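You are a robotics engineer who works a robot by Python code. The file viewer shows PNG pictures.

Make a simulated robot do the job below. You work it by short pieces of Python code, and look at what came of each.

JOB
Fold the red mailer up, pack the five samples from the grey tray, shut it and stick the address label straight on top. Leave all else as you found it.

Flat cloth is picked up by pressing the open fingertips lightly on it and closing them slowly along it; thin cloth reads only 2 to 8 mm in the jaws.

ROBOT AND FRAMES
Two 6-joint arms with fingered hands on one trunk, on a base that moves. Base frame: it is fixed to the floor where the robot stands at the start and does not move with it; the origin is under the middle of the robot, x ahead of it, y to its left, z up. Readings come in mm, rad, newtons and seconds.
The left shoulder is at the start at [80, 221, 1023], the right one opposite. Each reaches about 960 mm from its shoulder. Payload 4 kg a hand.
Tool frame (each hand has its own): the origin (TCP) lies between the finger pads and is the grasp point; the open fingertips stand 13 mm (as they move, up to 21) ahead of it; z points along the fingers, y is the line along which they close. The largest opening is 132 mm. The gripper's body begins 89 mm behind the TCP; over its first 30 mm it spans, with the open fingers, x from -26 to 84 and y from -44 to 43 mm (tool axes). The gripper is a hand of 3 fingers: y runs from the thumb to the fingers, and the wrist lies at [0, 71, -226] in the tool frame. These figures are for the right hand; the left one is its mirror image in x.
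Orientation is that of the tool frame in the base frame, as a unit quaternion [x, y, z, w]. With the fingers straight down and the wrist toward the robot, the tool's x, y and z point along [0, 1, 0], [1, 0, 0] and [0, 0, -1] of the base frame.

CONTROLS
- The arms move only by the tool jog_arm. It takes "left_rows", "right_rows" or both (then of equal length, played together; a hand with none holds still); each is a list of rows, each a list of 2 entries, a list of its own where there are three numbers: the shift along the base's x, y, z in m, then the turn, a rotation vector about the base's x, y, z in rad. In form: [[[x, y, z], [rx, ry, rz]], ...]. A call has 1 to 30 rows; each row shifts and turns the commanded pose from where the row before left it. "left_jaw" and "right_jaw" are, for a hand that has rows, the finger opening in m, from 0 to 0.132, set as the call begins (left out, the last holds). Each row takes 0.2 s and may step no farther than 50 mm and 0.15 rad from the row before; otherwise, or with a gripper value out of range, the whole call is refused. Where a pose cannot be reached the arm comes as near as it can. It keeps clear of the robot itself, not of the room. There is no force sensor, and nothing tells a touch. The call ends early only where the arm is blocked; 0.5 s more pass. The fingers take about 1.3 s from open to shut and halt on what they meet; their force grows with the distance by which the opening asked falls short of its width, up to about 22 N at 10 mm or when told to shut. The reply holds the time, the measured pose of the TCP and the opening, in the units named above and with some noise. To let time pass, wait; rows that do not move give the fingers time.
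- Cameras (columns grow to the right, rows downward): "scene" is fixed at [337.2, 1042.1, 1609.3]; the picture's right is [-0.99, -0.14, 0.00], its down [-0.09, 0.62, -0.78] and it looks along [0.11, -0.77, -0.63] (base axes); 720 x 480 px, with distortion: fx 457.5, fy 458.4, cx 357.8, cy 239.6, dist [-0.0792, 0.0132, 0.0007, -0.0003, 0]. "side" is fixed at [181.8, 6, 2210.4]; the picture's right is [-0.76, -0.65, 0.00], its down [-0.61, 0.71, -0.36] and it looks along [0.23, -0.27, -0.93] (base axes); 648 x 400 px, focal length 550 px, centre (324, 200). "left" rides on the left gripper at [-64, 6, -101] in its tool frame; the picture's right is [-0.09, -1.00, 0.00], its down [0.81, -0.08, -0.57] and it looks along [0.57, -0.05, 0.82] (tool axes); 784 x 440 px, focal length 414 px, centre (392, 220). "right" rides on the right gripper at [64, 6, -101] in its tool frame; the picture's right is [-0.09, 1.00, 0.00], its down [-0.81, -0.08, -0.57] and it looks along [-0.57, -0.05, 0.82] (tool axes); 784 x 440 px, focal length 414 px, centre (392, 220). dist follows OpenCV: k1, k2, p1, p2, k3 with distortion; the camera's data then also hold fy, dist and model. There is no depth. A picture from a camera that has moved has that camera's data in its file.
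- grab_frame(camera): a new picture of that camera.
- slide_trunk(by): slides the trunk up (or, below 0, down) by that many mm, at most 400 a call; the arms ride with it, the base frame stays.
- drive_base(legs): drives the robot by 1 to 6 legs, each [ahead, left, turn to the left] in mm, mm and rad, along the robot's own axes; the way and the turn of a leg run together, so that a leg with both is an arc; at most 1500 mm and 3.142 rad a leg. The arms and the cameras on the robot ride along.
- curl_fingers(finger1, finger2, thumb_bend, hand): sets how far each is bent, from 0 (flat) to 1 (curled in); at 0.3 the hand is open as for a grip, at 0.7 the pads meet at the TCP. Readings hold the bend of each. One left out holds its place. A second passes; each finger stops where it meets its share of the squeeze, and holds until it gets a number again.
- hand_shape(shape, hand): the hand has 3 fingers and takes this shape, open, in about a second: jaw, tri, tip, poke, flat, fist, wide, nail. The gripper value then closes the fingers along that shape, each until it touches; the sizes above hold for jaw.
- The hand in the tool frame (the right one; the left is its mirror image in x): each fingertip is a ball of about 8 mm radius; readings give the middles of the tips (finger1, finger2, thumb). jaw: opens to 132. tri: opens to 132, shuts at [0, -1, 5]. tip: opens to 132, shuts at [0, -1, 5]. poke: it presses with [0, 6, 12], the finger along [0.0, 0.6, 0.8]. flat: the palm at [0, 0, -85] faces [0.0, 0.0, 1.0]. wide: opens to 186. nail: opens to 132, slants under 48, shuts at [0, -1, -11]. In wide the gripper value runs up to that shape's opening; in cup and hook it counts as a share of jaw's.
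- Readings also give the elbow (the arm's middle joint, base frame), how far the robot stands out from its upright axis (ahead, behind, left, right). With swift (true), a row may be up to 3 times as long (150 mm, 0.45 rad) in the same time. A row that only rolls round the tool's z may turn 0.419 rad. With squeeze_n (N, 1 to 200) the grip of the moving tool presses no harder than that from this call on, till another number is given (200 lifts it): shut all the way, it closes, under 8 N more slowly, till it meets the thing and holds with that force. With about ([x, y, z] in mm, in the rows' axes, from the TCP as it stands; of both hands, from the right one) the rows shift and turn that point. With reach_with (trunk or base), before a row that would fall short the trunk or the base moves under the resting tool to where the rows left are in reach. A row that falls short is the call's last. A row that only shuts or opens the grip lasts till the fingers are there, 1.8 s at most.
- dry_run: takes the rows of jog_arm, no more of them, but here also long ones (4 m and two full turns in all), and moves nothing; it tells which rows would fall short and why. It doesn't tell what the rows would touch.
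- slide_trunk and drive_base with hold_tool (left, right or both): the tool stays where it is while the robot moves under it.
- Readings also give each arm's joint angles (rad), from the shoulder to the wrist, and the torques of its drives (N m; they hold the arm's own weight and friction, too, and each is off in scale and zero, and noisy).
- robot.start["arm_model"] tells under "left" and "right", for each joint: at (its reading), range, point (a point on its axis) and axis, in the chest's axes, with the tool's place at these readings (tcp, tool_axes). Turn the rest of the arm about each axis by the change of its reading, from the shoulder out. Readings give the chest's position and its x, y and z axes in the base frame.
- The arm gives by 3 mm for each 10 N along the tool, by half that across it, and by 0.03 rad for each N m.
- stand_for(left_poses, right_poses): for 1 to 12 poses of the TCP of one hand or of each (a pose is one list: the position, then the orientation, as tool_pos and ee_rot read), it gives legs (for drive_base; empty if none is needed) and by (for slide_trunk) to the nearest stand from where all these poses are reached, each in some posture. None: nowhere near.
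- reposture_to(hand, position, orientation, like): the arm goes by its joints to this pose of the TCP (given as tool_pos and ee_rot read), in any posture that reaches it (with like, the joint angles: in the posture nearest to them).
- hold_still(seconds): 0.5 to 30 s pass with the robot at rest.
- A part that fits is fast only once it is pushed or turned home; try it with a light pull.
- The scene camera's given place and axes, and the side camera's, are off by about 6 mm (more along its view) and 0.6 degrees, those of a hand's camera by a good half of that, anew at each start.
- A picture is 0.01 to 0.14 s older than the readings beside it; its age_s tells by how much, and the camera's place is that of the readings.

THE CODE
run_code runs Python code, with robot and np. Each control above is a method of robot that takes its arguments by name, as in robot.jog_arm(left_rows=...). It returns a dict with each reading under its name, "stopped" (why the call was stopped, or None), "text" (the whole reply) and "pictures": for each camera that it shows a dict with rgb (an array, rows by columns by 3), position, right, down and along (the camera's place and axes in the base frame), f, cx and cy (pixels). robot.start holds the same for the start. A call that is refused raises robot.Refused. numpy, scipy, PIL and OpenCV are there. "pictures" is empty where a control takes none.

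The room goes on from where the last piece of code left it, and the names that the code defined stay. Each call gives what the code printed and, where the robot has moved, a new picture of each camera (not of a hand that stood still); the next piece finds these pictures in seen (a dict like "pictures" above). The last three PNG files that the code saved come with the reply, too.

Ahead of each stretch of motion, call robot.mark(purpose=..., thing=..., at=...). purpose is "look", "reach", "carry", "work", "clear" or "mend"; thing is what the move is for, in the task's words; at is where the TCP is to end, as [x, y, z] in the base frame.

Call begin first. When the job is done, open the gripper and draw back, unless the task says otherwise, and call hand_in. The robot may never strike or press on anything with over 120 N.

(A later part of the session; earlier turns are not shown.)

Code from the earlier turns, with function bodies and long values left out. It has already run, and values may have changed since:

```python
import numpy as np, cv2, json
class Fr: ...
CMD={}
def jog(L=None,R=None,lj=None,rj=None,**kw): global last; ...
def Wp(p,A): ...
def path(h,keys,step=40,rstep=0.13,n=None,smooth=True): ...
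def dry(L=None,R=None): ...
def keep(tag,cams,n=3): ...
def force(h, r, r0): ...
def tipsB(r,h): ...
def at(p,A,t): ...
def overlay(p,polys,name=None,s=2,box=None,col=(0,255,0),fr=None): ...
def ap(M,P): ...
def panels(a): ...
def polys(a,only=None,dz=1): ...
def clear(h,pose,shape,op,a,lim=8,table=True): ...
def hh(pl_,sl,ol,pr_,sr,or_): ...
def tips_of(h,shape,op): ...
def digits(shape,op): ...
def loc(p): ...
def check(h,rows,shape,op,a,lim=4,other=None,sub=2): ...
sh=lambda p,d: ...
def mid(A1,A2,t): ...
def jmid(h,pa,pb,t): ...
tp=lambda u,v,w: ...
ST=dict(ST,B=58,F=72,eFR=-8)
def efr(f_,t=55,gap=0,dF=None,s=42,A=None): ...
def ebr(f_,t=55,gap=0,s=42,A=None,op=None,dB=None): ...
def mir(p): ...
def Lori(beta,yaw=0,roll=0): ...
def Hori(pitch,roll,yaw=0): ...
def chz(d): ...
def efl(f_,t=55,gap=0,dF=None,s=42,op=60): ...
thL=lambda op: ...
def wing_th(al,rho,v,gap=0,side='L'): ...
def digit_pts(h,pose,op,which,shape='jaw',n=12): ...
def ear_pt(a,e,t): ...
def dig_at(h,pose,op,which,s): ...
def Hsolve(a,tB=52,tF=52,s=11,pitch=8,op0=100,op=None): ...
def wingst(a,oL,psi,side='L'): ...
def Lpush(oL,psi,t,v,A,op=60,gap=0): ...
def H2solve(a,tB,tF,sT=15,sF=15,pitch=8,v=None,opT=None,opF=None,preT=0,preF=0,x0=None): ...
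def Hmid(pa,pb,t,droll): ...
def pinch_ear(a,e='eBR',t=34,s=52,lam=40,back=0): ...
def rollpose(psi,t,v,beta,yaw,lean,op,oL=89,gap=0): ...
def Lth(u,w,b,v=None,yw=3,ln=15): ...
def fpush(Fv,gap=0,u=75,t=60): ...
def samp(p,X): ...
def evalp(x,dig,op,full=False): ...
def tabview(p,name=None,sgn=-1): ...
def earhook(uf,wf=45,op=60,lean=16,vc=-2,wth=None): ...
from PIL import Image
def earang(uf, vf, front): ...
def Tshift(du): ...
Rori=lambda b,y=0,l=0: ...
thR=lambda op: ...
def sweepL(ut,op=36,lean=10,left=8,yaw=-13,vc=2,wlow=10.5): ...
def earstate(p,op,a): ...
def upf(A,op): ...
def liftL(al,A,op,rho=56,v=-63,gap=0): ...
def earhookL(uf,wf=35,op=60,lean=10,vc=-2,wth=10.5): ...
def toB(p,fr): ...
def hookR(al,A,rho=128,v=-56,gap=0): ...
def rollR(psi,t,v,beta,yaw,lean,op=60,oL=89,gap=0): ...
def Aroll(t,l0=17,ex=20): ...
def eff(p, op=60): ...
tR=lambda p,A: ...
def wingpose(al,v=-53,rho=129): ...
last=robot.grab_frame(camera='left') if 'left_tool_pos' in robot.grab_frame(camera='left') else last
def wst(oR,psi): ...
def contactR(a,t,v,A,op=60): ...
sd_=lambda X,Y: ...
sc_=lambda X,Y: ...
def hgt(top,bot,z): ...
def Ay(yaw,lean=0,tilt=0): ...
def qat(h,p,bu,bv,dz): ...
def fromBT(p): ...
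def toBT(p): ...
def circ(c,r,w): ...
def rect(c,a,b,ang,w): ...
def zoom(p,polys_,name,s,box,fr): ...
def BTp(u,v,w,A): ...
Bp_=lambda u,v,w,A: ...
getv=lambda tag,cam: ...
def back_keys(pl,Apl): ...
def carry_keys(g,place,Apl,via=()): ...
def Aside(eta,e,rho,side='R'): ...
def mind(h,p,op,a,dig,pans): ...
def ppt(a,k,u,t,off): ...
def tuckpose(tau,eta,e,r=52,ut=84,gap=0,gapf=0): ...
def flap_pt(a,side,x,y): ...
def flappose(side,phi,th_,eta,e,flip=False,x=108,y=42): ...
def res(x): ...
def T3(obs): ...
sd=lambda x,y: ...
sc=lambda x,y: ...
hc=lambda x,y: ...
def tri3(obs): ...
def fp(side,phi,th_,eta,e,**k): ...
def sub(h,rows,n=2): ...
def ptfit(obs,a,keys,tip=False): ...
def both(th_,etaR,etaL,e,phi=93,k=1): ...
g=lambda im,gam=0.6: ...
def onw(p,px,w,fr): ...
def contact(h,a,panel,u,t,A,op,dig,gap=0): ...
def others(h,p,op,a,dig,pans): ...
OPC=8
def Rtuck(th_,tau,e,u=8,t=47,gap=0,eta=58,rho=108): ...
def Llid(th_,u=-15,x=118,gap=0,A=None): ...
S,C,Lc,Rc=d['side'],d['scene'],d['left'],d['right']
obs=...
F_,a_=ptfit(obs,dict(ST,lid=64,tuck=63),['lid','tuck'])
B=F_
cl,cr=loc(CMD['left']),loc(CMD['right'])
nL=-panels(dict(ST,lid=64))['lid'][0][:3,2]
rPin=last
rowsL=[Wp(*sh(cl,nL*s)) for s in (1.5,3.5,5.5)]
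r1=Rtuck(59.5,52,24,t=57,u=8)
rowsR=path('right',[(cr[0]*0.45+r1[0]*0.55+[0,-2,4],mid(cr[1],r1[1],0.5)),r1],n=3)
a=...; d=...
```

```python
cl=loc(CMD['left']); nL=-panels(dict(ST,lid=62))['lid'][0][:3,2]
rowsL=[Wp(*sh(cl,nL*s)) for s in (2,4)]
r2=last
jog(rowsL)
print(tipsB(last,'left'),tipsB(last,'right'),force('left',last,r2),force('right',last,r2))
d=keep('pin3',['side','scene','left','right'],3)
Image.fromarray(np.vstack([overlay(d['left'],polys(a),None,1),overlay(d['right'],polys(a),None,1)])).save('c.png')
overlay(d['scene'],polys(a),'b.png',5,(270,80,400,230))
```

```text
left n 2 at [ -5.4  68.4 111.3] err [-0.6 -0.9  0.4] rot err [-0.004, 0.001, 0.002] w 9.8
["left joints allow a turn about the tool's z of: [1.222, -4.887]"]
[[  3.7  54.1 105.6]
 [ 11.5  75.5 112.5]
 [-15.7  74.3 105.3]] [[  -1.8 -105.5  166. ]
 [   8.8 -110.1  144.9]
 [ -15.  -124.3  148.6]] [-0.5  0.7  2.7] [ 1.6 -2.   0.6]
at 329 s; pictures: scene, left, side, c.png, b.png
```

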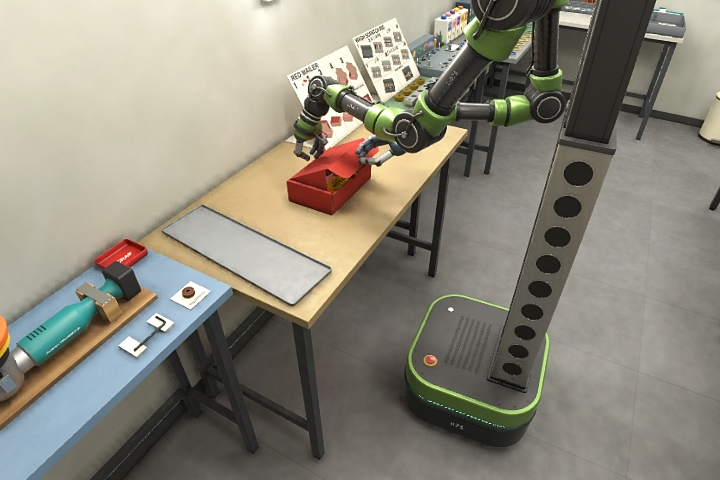

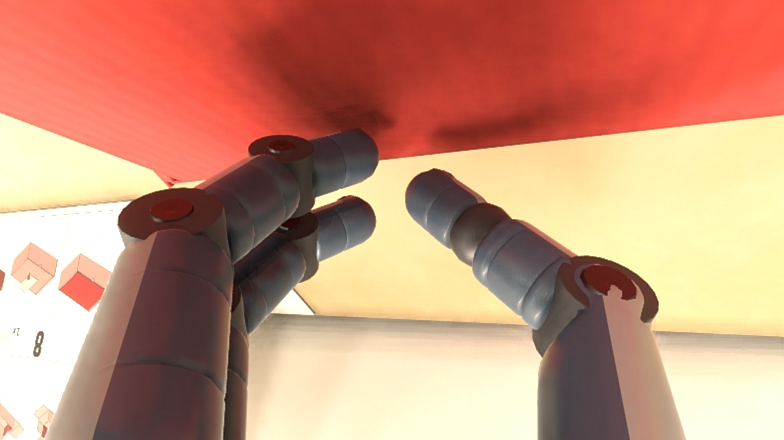

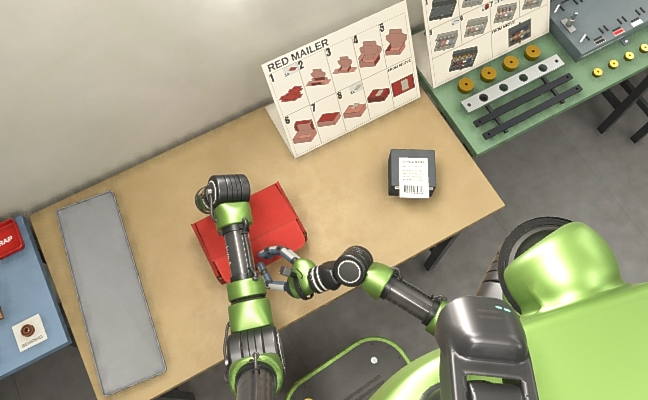

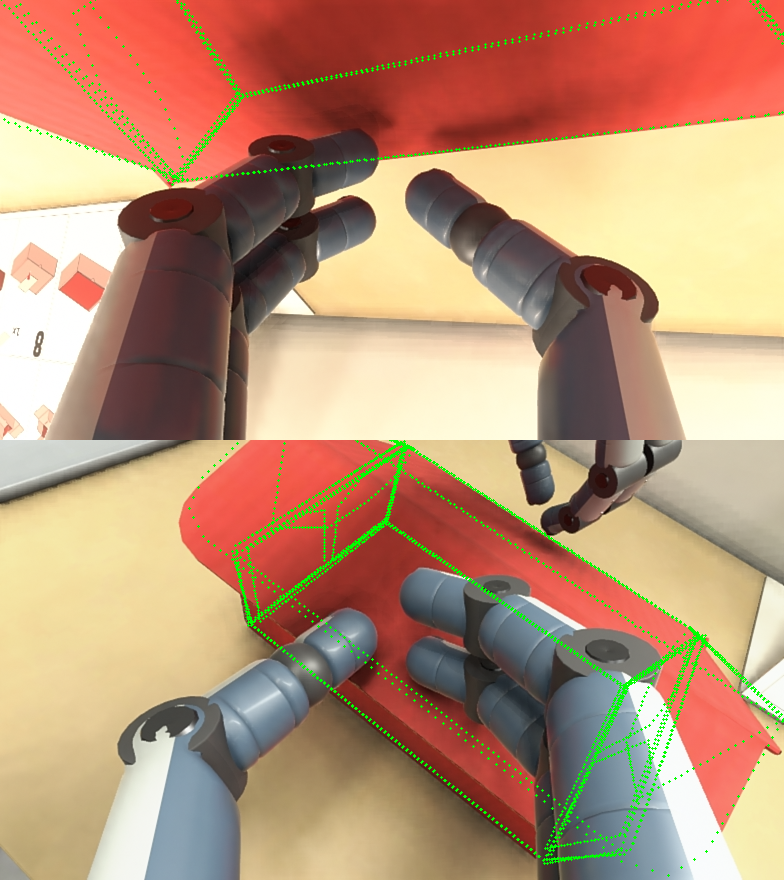

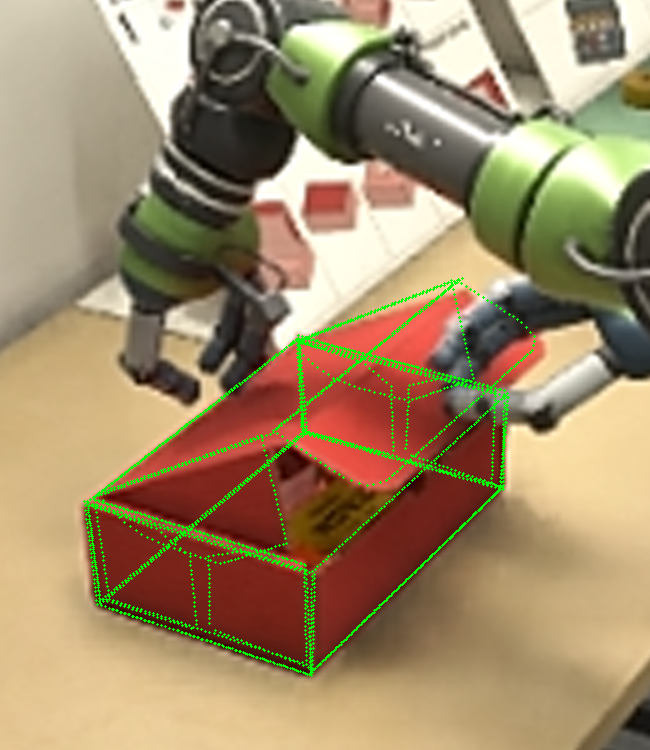

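```python
S,C,Lc,Rc=d['side'],d['scene'],d['left'],d['right']
obs=[(C,'FLb',sc(311,676)),(C,'BLb',sc(95,603)),(C,'lidL',sc(281,442)),(C,'lidR',sc(465,290)),(C,'BLt',sc(83,504)),(C,'FRb',sc(503,487)),
(Rc,'BLt',(404,3)),(Rc,'BRt',(707,198)),(Rc,'lidR',(778,311)),(Rc,'tkL',(191,112)),(Rc,'FLb',(249,185))]
F_,a_=ptfit(obs,dict(ST,lid=62,tuck=48),['lid','tuck'])
X=tipsB(last,'right')[1]; t0=(np.linalg.inv(panels(a_)['tuck'][0])@np.r_[X,1]); print(t0.round(1))
X=tipsB(last,'left')[0]; print((np.linalg.inv(panels(a_)['lid'][0])@np.r_[X,1]).round(1))
```

```text
[1.9 0.5 0.3] {'lid': 63.1, 'tuck': 42.7}
[]
[  8.8  50.8 -11.    1. ]
[  3.7  36.5 -14.4   1. ]
at 329 s; pictures: none, as the robot has not moved
```

```python
B=Fr(B.W([1,0.3,0]),B.ang+np.radians(0.15)); ST.update(lid=63,tuck=44)
cl=loc(CMD['left']); nL=-panels(ST)['lid'][0][:3,2]
SG=[(45,24,52),(55,22.5,50.5),(67,20.5,49),(80,18,47),(92,15.5,45.5),(104,13,44)]
rowsL=[Wp(*sh(cl,-nL*4.5))]*len(SG); rowsR=[]
for tau,e,t in SG:
    a=dict(ST,tuck=tau); r=Rtuck(63,tau,e,t=t,u=7); rowsR.append(Wp(*r))
    print(tau,r[0].round(1),others('right',r,OPC,a,'f2',['tuck','lid']),ppt(a,'tuck',0,68.5,0).round(1),{k:v for k,v in clear('right',r,'jaw',OPC,a,20).items() if '/F' in k})
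print(loc(CMD['right'])[0].round(1))
if dry(rowsL,rowsR):
    robot.mark(purpose='work',thing='tuck flap of the red mailer',at=rowsR[-1][0].tolist())
    r3=last
    jog(rowsL,rowsR)
    print(tipsB(last,'left'),tipsB(last,'right'),force('left',last,r3))
    d=keep('tuck104',['side','scene','left','right'],3)
    Image.fromarray(np.vstack([overlay(d['left'],polys(a),None,1),overlay(d['right'],polys(a),None,1)])).save('c.png')
    overlay(d['scene'],polys(a),'b.png',5,(270,80,400,230))
```

```text
45 [  -5.4 -119.8  150.7] (np.float64(7.689360538534837), 'thT') [   0.  -123.4  127.2] {}
55 [  -5.2 -116.8  142.3] (np.float64(9.760456079041509), 'thT') [   0.  -118.8  116.2] {}
67 [  -5.1 -111.9  133.2] (np.float64(11.884193245811888), 'thT') [   0.  -110.9  104.2] {}
80 [  -4.9 -104.6  125.4] (np.float64(11.58751750916687), 'f1T') [  0.  -99.8  93.5] {}
92 [ -4.7 -97.  119.7] (np.float64(8.347415992423278), 'f1T') [  0.  -87.6  86. ] {}
104 [ -4.5 -88.7 115.9] (np.float64(4.779347921810411), 'f1T') [  0.  -74.1  81.2] {}
[  -5.7 -119.7  154. ]
dry: every row is in reach
left n 6 at [ -6.7  66.9 108.8] err [-1.1  0.   1.9] rot err [-0.0, -0.001, 0.003] w 8.7
right n 6 at [ -4.7 -89.1 115.3] err [-0.2 -0.4 -0.6] rot err [-0.001, -0.003, -0.001] w 7.3
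["left joints allow a turn about the tool's z of: [1.222, -4.887]", "right joints allow a turn about the tool's z of: [1.396, -4.189]"]
[[ -0.2  52.1 102.5]
 [ 10.1  74.  110. ]
 [-17.   72.9 102.8]] [[ -1.8 -77.6 129.3]
 [  3.2 -82.7 105.3]
 [-16.7 -93.5 110.5]] [-0.1 -2.3 -2.5]
at 331 s; pictures: scene, right, side, c.png, b.png
```

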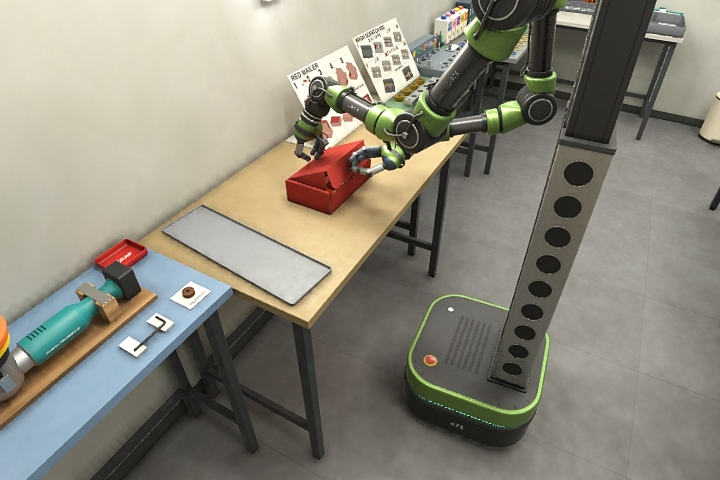

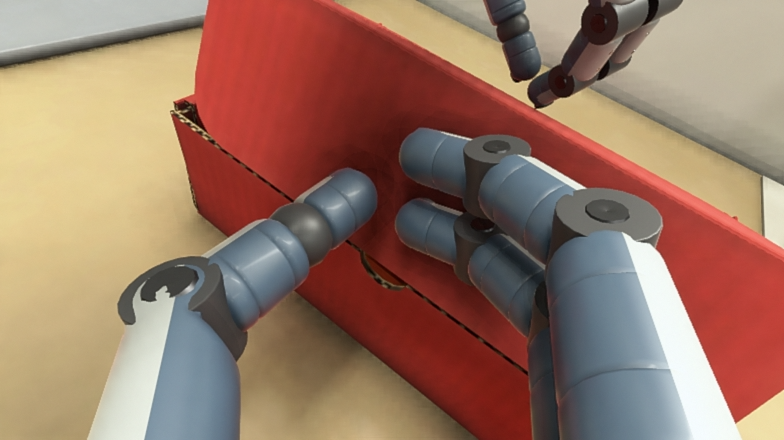

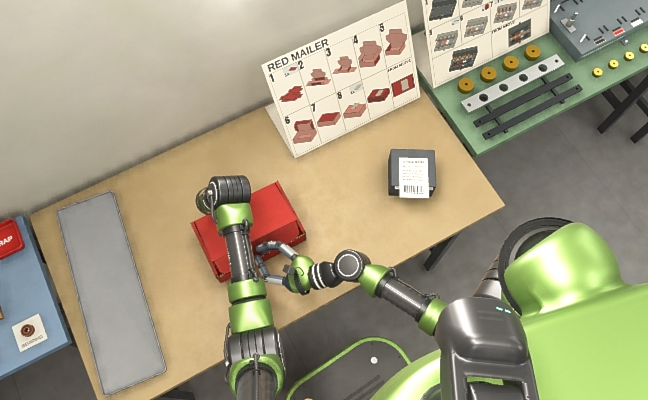

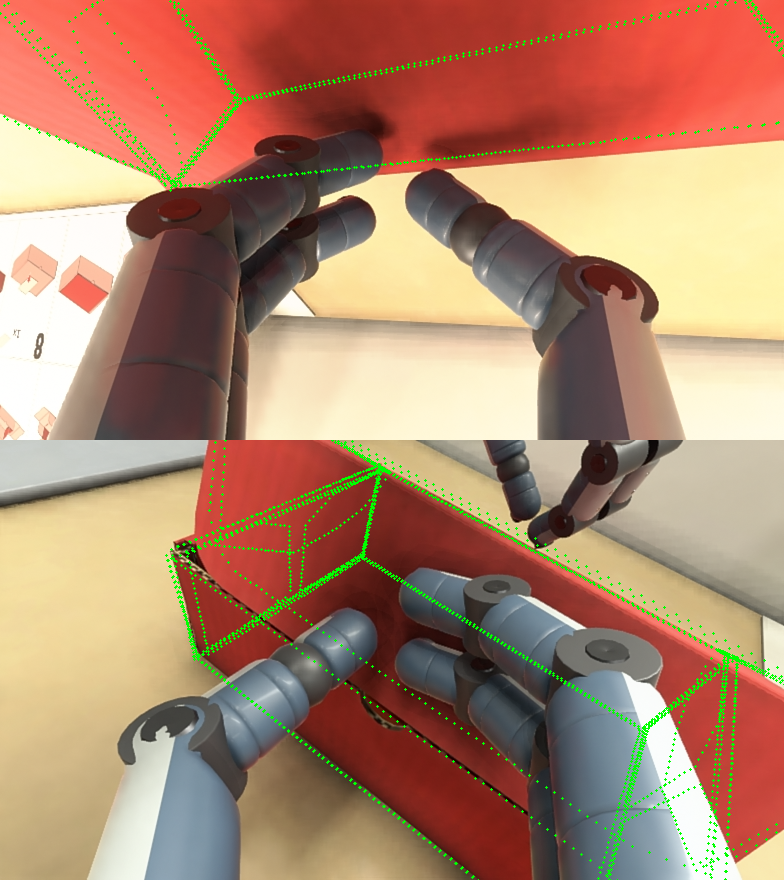

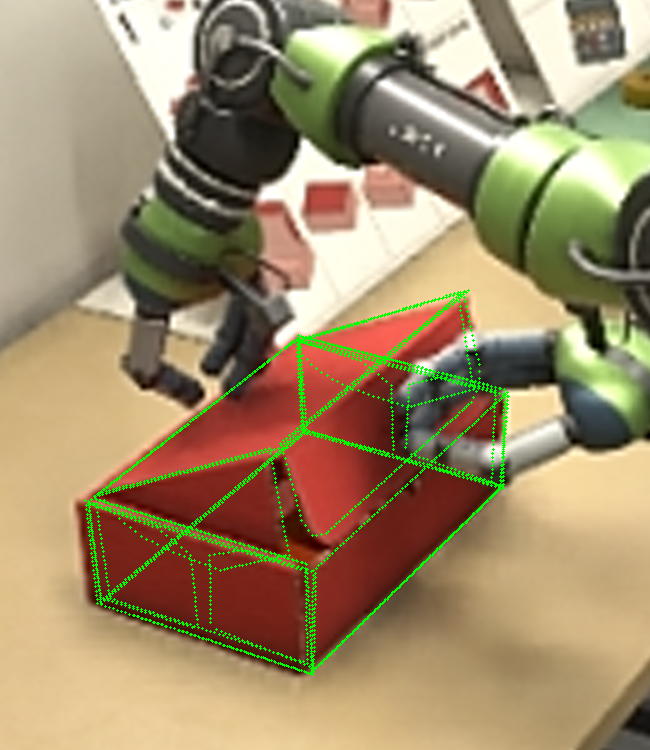

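```python
S,C,Lc,Rc=d['side'],d['scene'],d['left'],d['right']
Image.fromarray(cv2.resize(g(Rc['rgb'][70:220,150:330],0.7),None,fx=6,fy=6,interpolation=cv2.INTER_CUBIC)).save('a.png')
Image.fromarray(cv2.resize(g(Rc['rgb'][220:390,340:540],0.6),None,fx=6,fy=6,interpolation=cv2.INTER_CUBIC)).save('b.png')
Image.fromarray(cv2.resize(g(C['rgb'][130:220,275:385],0.7),None,fx=10,fy=10,interpolation=cv2.INTER_CUBIC)).save('c.png')
```

```text
at 331 s; pictures: a.png, b.png, c.png
```

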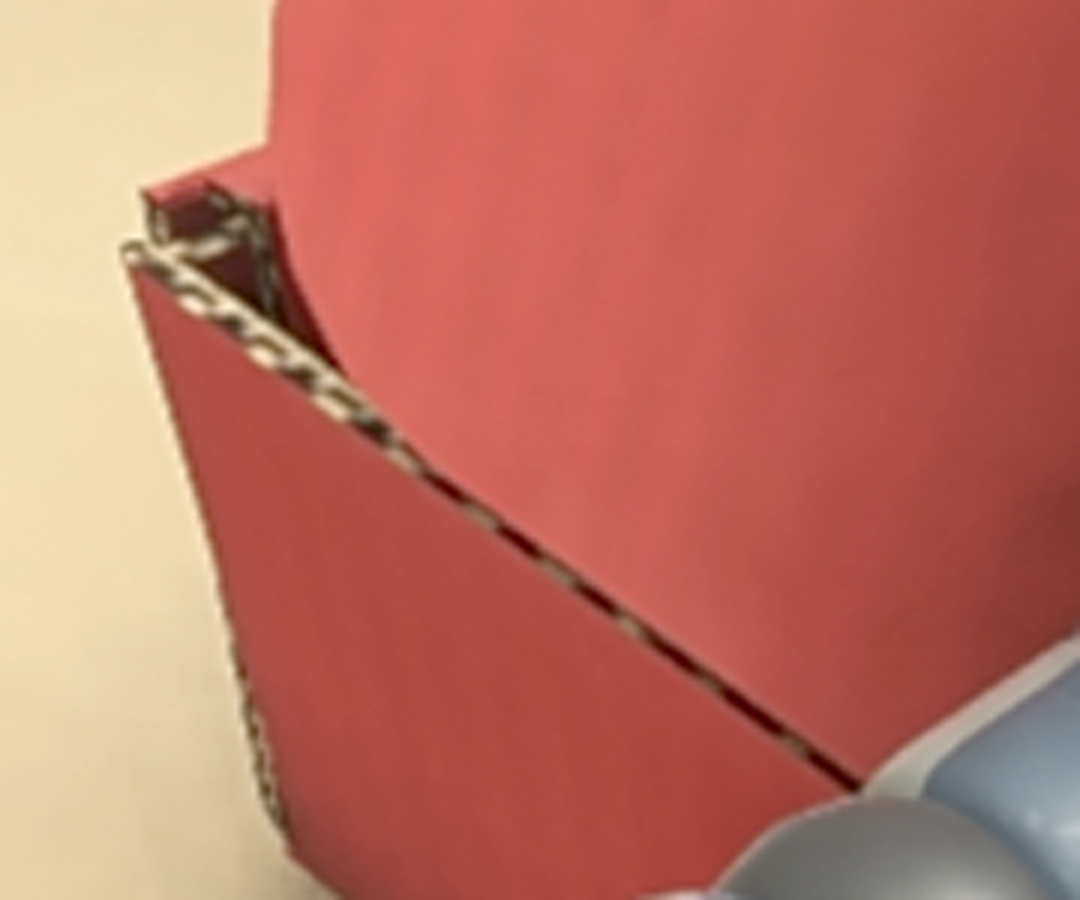

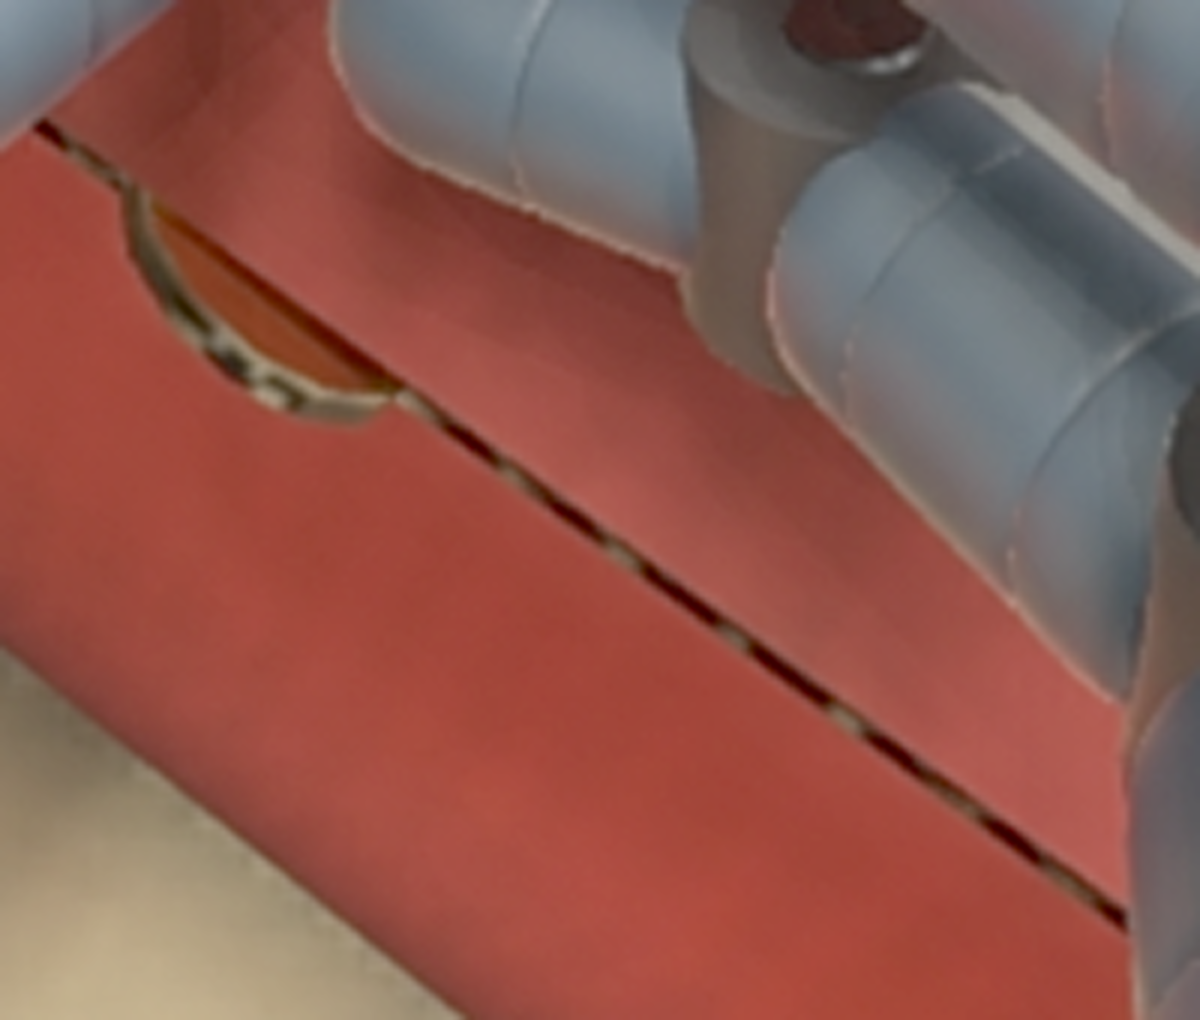

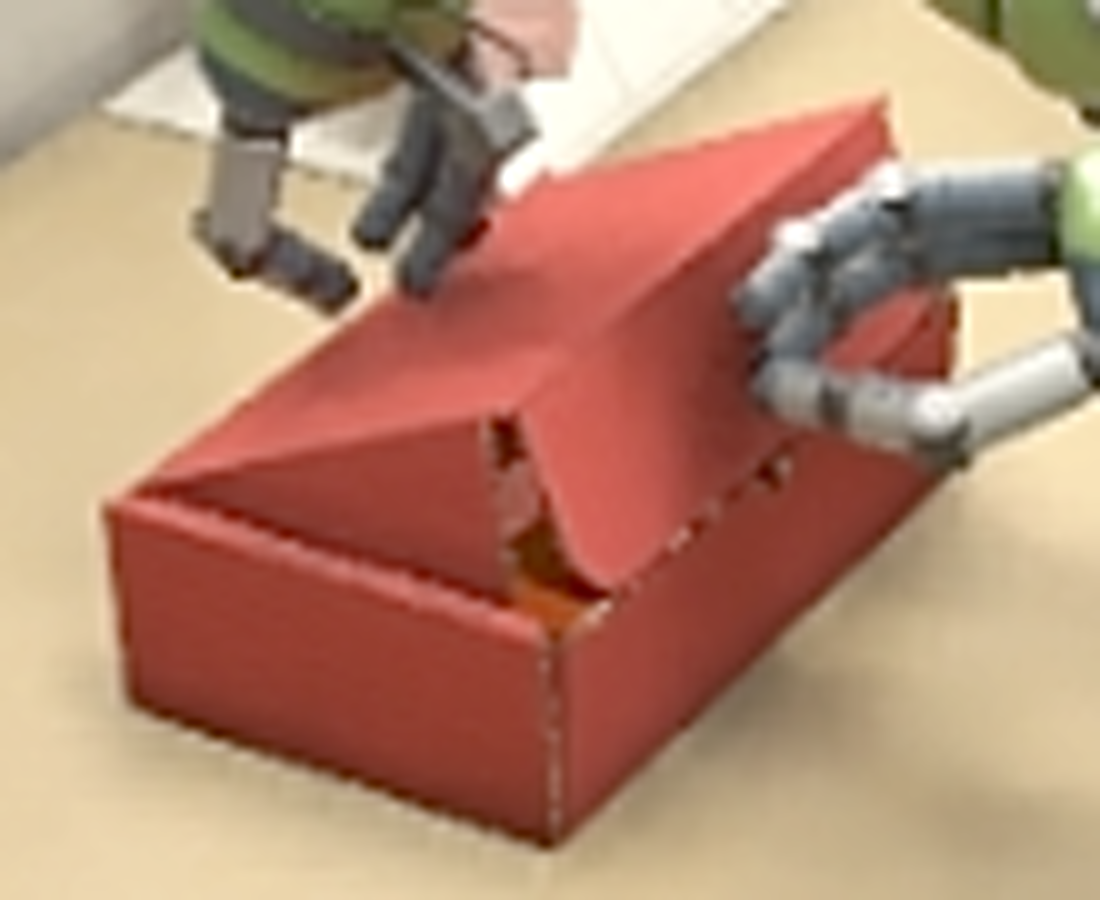

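```python
s10=lambda x,y:(275+(x+0.5)/10-0.5,130+(y+0.5)/10-0.5); r6=lambda x,y:(150+(x+0.5)/6-0.5,70+(y+0.5)/6-0.5)
overlay(d['side'],[],'a.png',5,(160,130,390,330))
obs=[(C,'FLb',s10(556,852)),(C,'BLb',s10(130,700)),(C,'lidL',s10(510,405)),(C,'lidR',s10(886,98)),(C,'BLt',s10(105,505)),(C,'tkL',s10(608,588)),
(Rc,'BLt',(381,23)),(Rc,'BRt',(736,216)),(Rc,'FwL',r6(130,252)),(Rc,'FLb',r6(288,850)),(Rc,'tkL',r6(420,462)),(Rc,'tkL50',r6(270,165))]
F_,a_=ptfit(obs,dict(ST,lid=64,tuck=96),['lid','tuck','F'])
X=F_.L(B.W(tipsB(last,'right')[1])); print(X.round(1),(np.linalg.inv(panels(a_)['tuck'][0])@np.r_[X,1]).round(1))
X=F_.L(B.W(tipsB(last,'left')[0])); print((np.linalg.inv(panels(a_)['lid'][0])@np.r_[X,1]).round(1))
print('tip',ppt(a_,'tuck',0,68.5,0).round(1), 'wall top',ap(panels(a_)['F'][0],[(0,75)])[0].round(1))
overlay(d['right'],polys(a_),'c.png',2,fr=F_)
```

```text
[-0.7  3.7 -0.2] {'lid': 66.2, 'tuck': 95.1, 'F': 85.9}
[('scBLb', [0.1, 1.0]), ('sclidL', [-0.6, 1.3]), ('sctkL', [1.3, 0.3]), ('ritkL50', [0.6, -2.2])]
[  4.3 -86.3 105.3] [  4.3  40.9 -11.7   1. ]
[  0.4  39.5 -11.2   1. ]
tip [  0.  -84.4  75.4] wall top [ -0.  -84.5  75.8]
at 331 s; pictures: a.png, c.png
```

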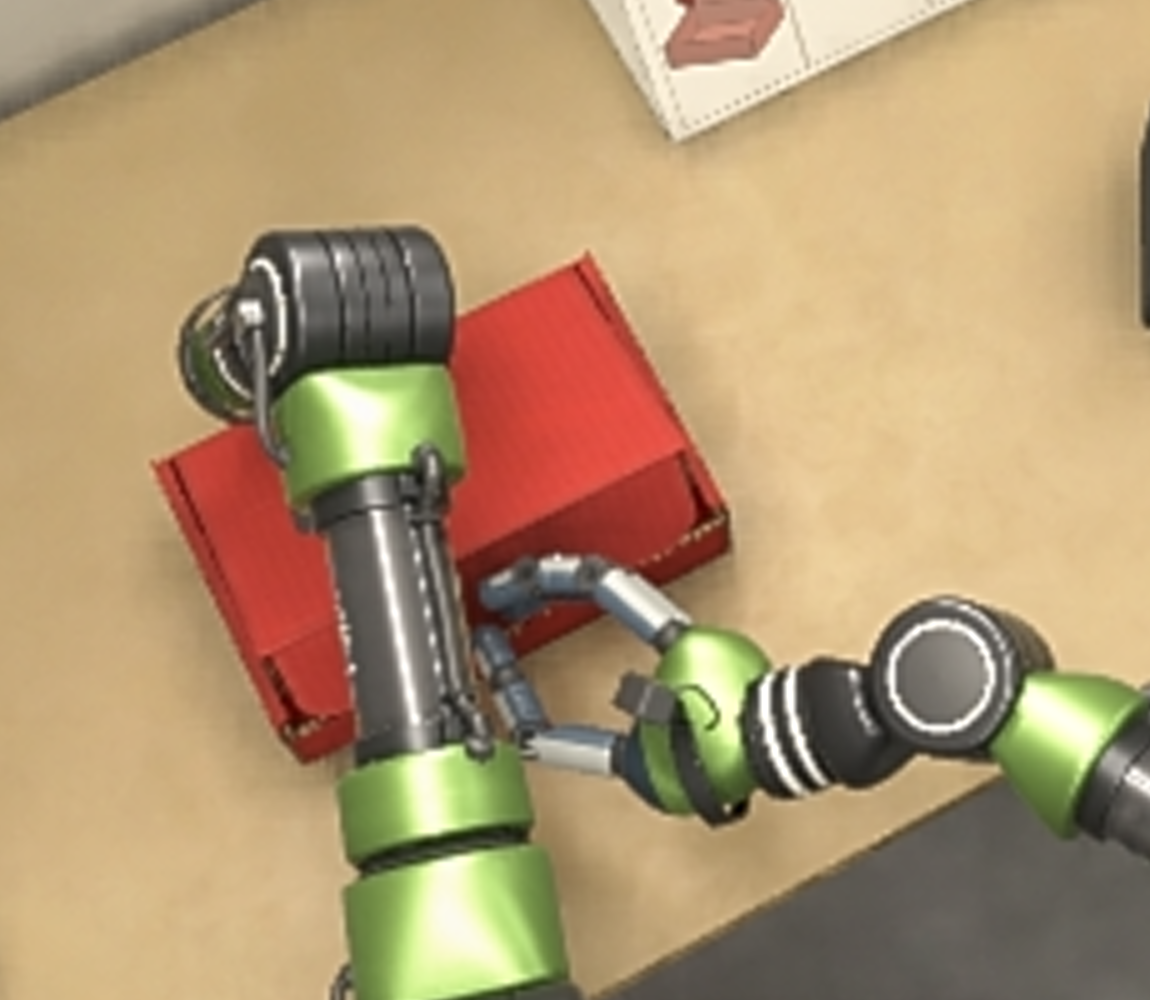

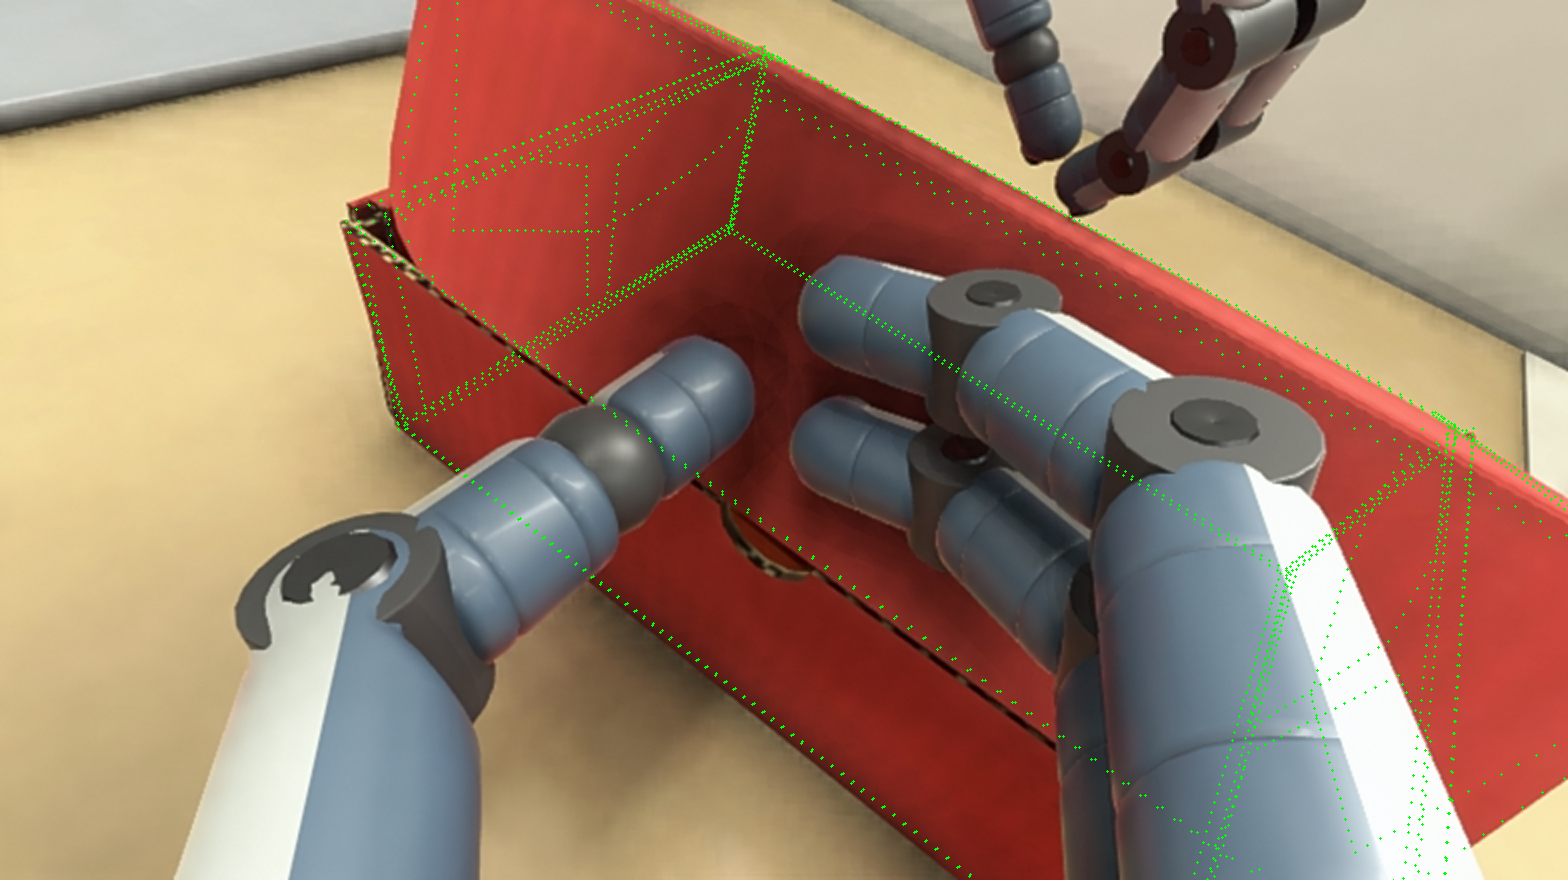

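```python
B=F_; ST.update(lid=65.8,tuck=95.5)
cl,cr=loc(CMD['left']),loc(CMD['right'])
rowsL=[Wp(*sh(cl,[0,-0.8,-0.6]))]*2; rowsR=[Wp(*sh(cr,[0,3,0])),Wp(*sh(cr,[0,6,-0.3]))]
r4=last
jog(rowsL,rowsR)
print(tipsB(last,'left'),tipsB(last,'right'),force('left',last,r4),force('right',last,r4))
d=keep('tuck105',['side','scene','left','right'],3); S,C,Lc,Rc=d['side'],d['scene'],d['left'],d['right']
Image.fromarray(cv2.resize(g(Rc['rgb'][50:400,130:560],0.7),None,fx=3,fy=3,interpolation=cv2.INTER_CUBIC)).save('a.png')
Image.fromarray(cv2.resize(g(C['rgb'][130:220,275:385],0.7),None,fx=10,fy=10,interpolation=cv2.INTER_CUBIC)).save('c.png')
```

```text
left n 2 at [ -6.4  63.5 109.2] err [-1.3  1.1  2.9] rot err [0.002, -0.001, 0.003] w 9.0
right n 2 at [ -2.3 -89.4 113.7] err [ 1.1 -3.  -1.9] rot err [-0.004, -0.001, -0.002] w 8.2
["left joints allow a turn about the tool's z of: [1.222, -4.887]", "right joints allow a turn about the tool's z of: [1.396, -4.189]"]
[[  2.1  49.  103.4]
 [ 10.4  70.6 110.4]
 [-16.7  69.5 103.2]] [[  0.6 -77.9 127.7]
 [  8.9 -79.2 104.5]
 [-14.3 -93.9 108.9]] [-0.6 -2.  -2.6] [0.2 1.  0.9]
at 332 s; pictures: scene, right, side, a.png, c.png
```

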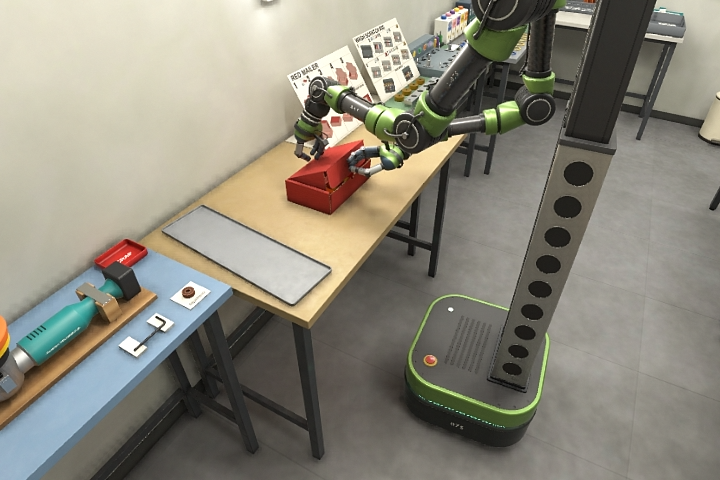

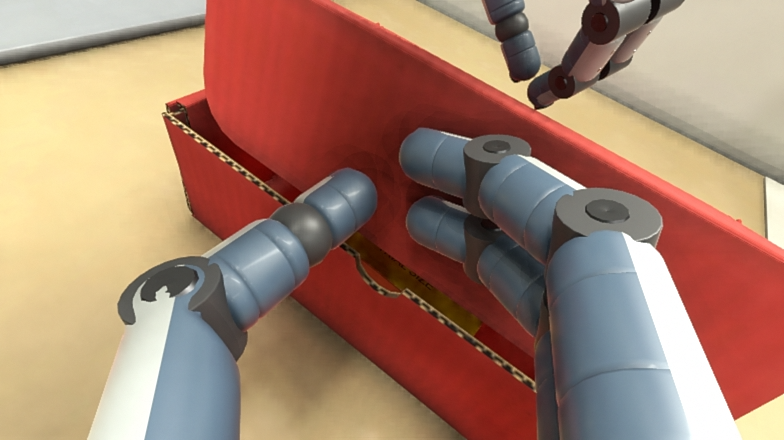

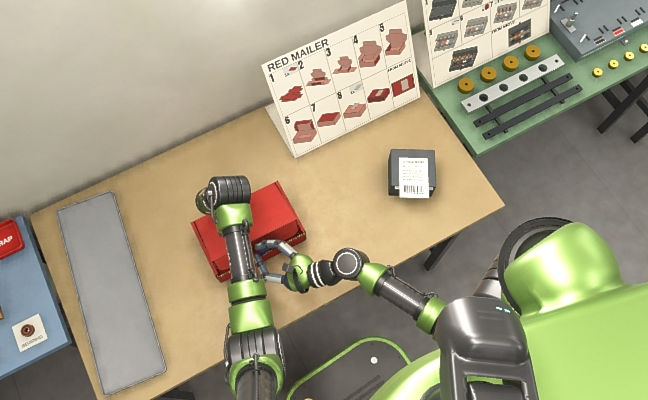

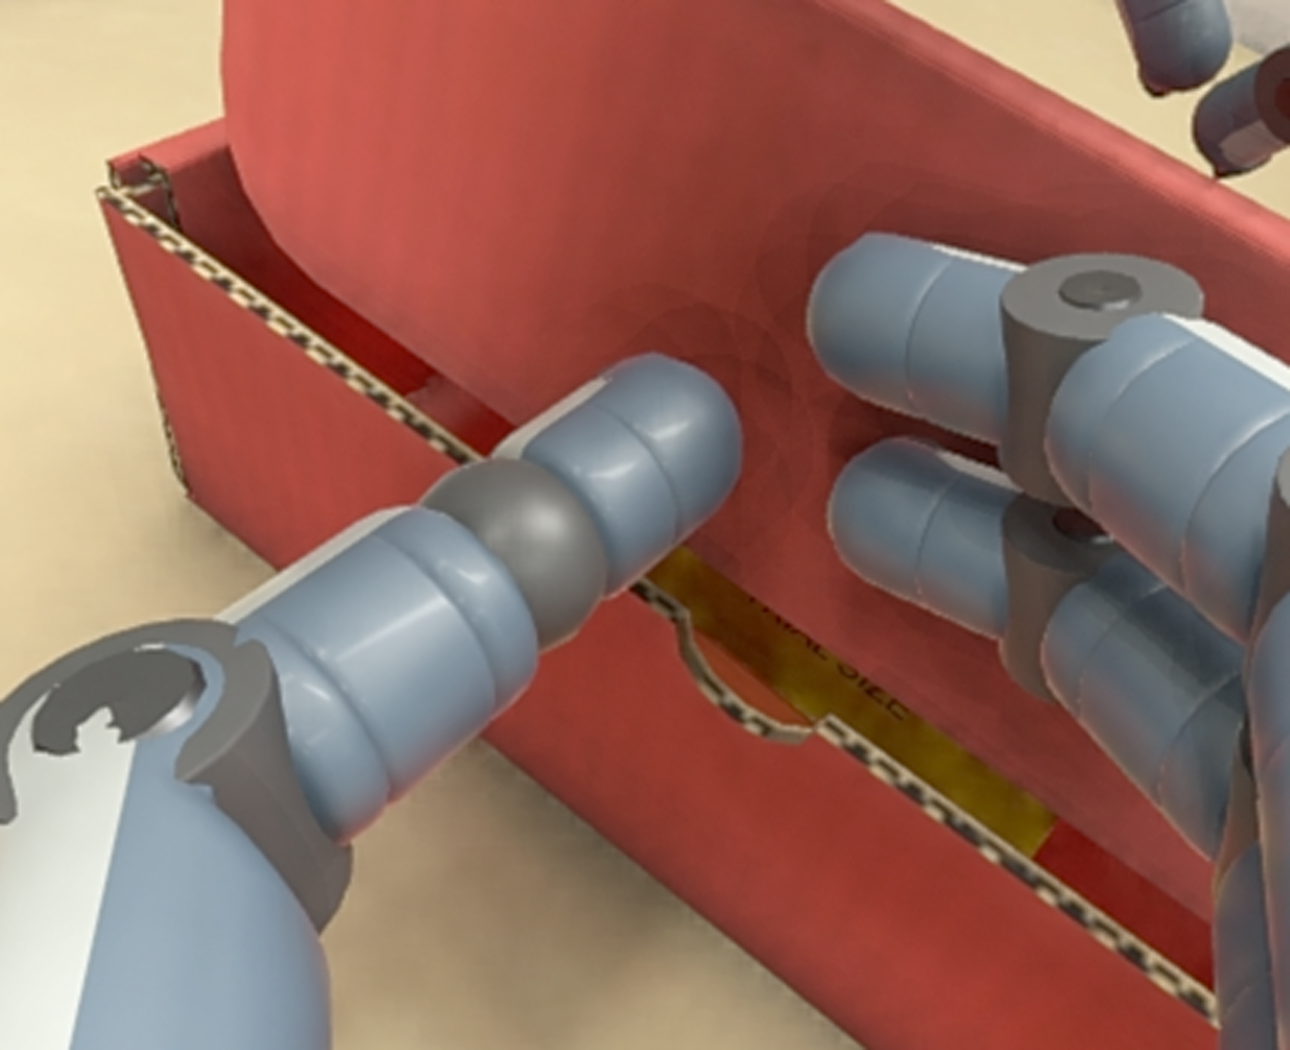

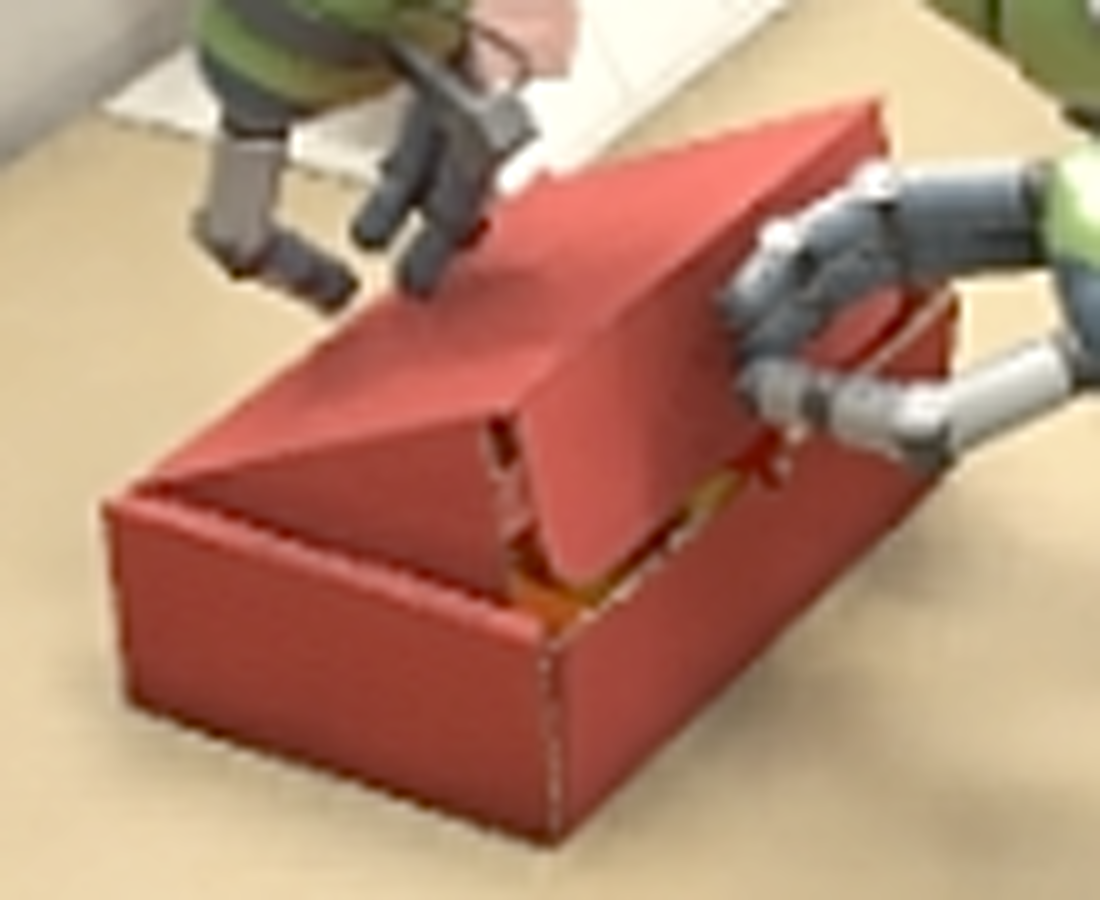

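```python
cl,cr=loc(CMD['left']),loc(CMD['right'])
def ballpos(th_,x,off=11.3):
    t=np.radians(th_-0.5); return np.array([0,79.2-x*np.sin(t)+off*np.cos(t),76+x*np.cos(t)+off*np.sin(t)])
f1L=tips_of('left','jaw',OPC)[0]; b0=cl[0]+cl[1]@f1L; AL3=Ay(-20,22,5)
def Lfollow(th_,extra):
    s=(th_-65.8)/(92-65.8); A=mid(cl[1],AL3,min(1,s*1.2)); x=40-3.5*s
    return at(b0+ballpos(th_,x)-ballpos(65.8,40)+[0,0,-extra],A,f1L)
TH=[(68.5,0),(71.5,0.5),(72.5,1),(75,1.5),(81,2),(87,2.5),(92,3)]
rowsL=[Wp(*Lfollow(*k)) for k in TH]
rowsR=[Wp(*sh(cr,x)) for x in ([0,-2.5,-6.5],[0,-5,-13],[0,-16,-12],[4,-32,-6],[10,-44,4],[14,-50,10],[15,-52,12])]
for (th_,_),l,r in zip(TH,rowsL,rowsR):
    a=dict(ST,lid=th_,tuck=92 if th_>72 else 100); print(th_,loc(l)[0].round(1),clear('left',loc(l),'jaw',OPC,a,4),clear('right',loc(r),'jaw',OPC,a,6),hh(loc(l),'jaw',OPC,loc(r),'jaw',OPC)[0])
if dry(rowsL,rowsR):
    robot.mark(purpose='work',thing='lid of the red mailer',at=rowsL[-1][0].tolist())
    jog(rowsL,rowsR)
    print(tipsB(last,'left'),force('left',last,r3))
    d=keep('shut1',['side','scene','left','right'],3); S,C,Lc,Rc=d['side'],d['scene'],d['left'],d['right']
    a=dict(ST,lid=90.5,tuck=89)
    overlay(Rc,polys(a),'a.png',2)
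    Image.fromarray(cv2.resize(g(C['rgb'][130:220,275:385],0.7),None,fx=10,fy=10,interpolation=cv2.INTER_CUBIC)).save('c.png')
```

```text
68.5 [ -5.2  61.4 105. ] {'f1T/lid-': 0} {'f1d/tuck-': 4, 'f1T/tuck-': 2, 'f2d/tuck-': 0, 'f2T/tuck-': -2} 73
71.5 [ -5.2  60.3 103. ] {'f1d/lid-': 4, 'f1T/lid-': 0} {'f1d/tuck-': 4, 'f1T/tuck-': 2, 'f2d/tuck-': 1, 'f2T/tuck-': -1} 74
72.5 [ -5.3  60.  101.9] {'f1d/lid-': 3, 'f1T/lid-': -1} {'f2T/tuck-': 6} 79
75 [ -5.3  59.2 100.2] {'f1d/lid-': 3, 'f1T/lid-': -1} {} 84
81 [-5.4 57.5 96.5] {'f1d/lid-': 3, 'f1T/lid-': -2, 'thT/lid-': 3} {} 83
87 [-5.5 56.3 92.8] {'f1d/lid-': 2, 'f1T/lid-': -2, 'thT/lid-': 2} {} 81
92 [-5.5 55.9 89.2] {'f1d/lid-': 2, 'f1T/lid-': -3, 'thT/lid-': 0} {} 80
dry: every row is in reach
left n 7 at [-5.5 55.8 95.4] err [ 0.  -0.   6.2] rot err [0.004, -0.005, -0.003] w 9.0
right n 7 at [  13.1 -138.9  127.5] err [ 1.4 -0.5 -0.1] rot err [0.001, -0.004, -0.001] w 8.2
["left joints allow a turn about the tool's z of: [1.222, -4.712]", "right joints allow a turn about the tool's z of: [1.396, -4.363]"]
[[  3.3  42.8  87.1]
 [ 11.   63.7  96.6]
 [-16.4  62.   91. ]] [ -0.1   0.7 -10.7]
at 334 s; pictures: scene, right, left, side, a.png, c.png
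```

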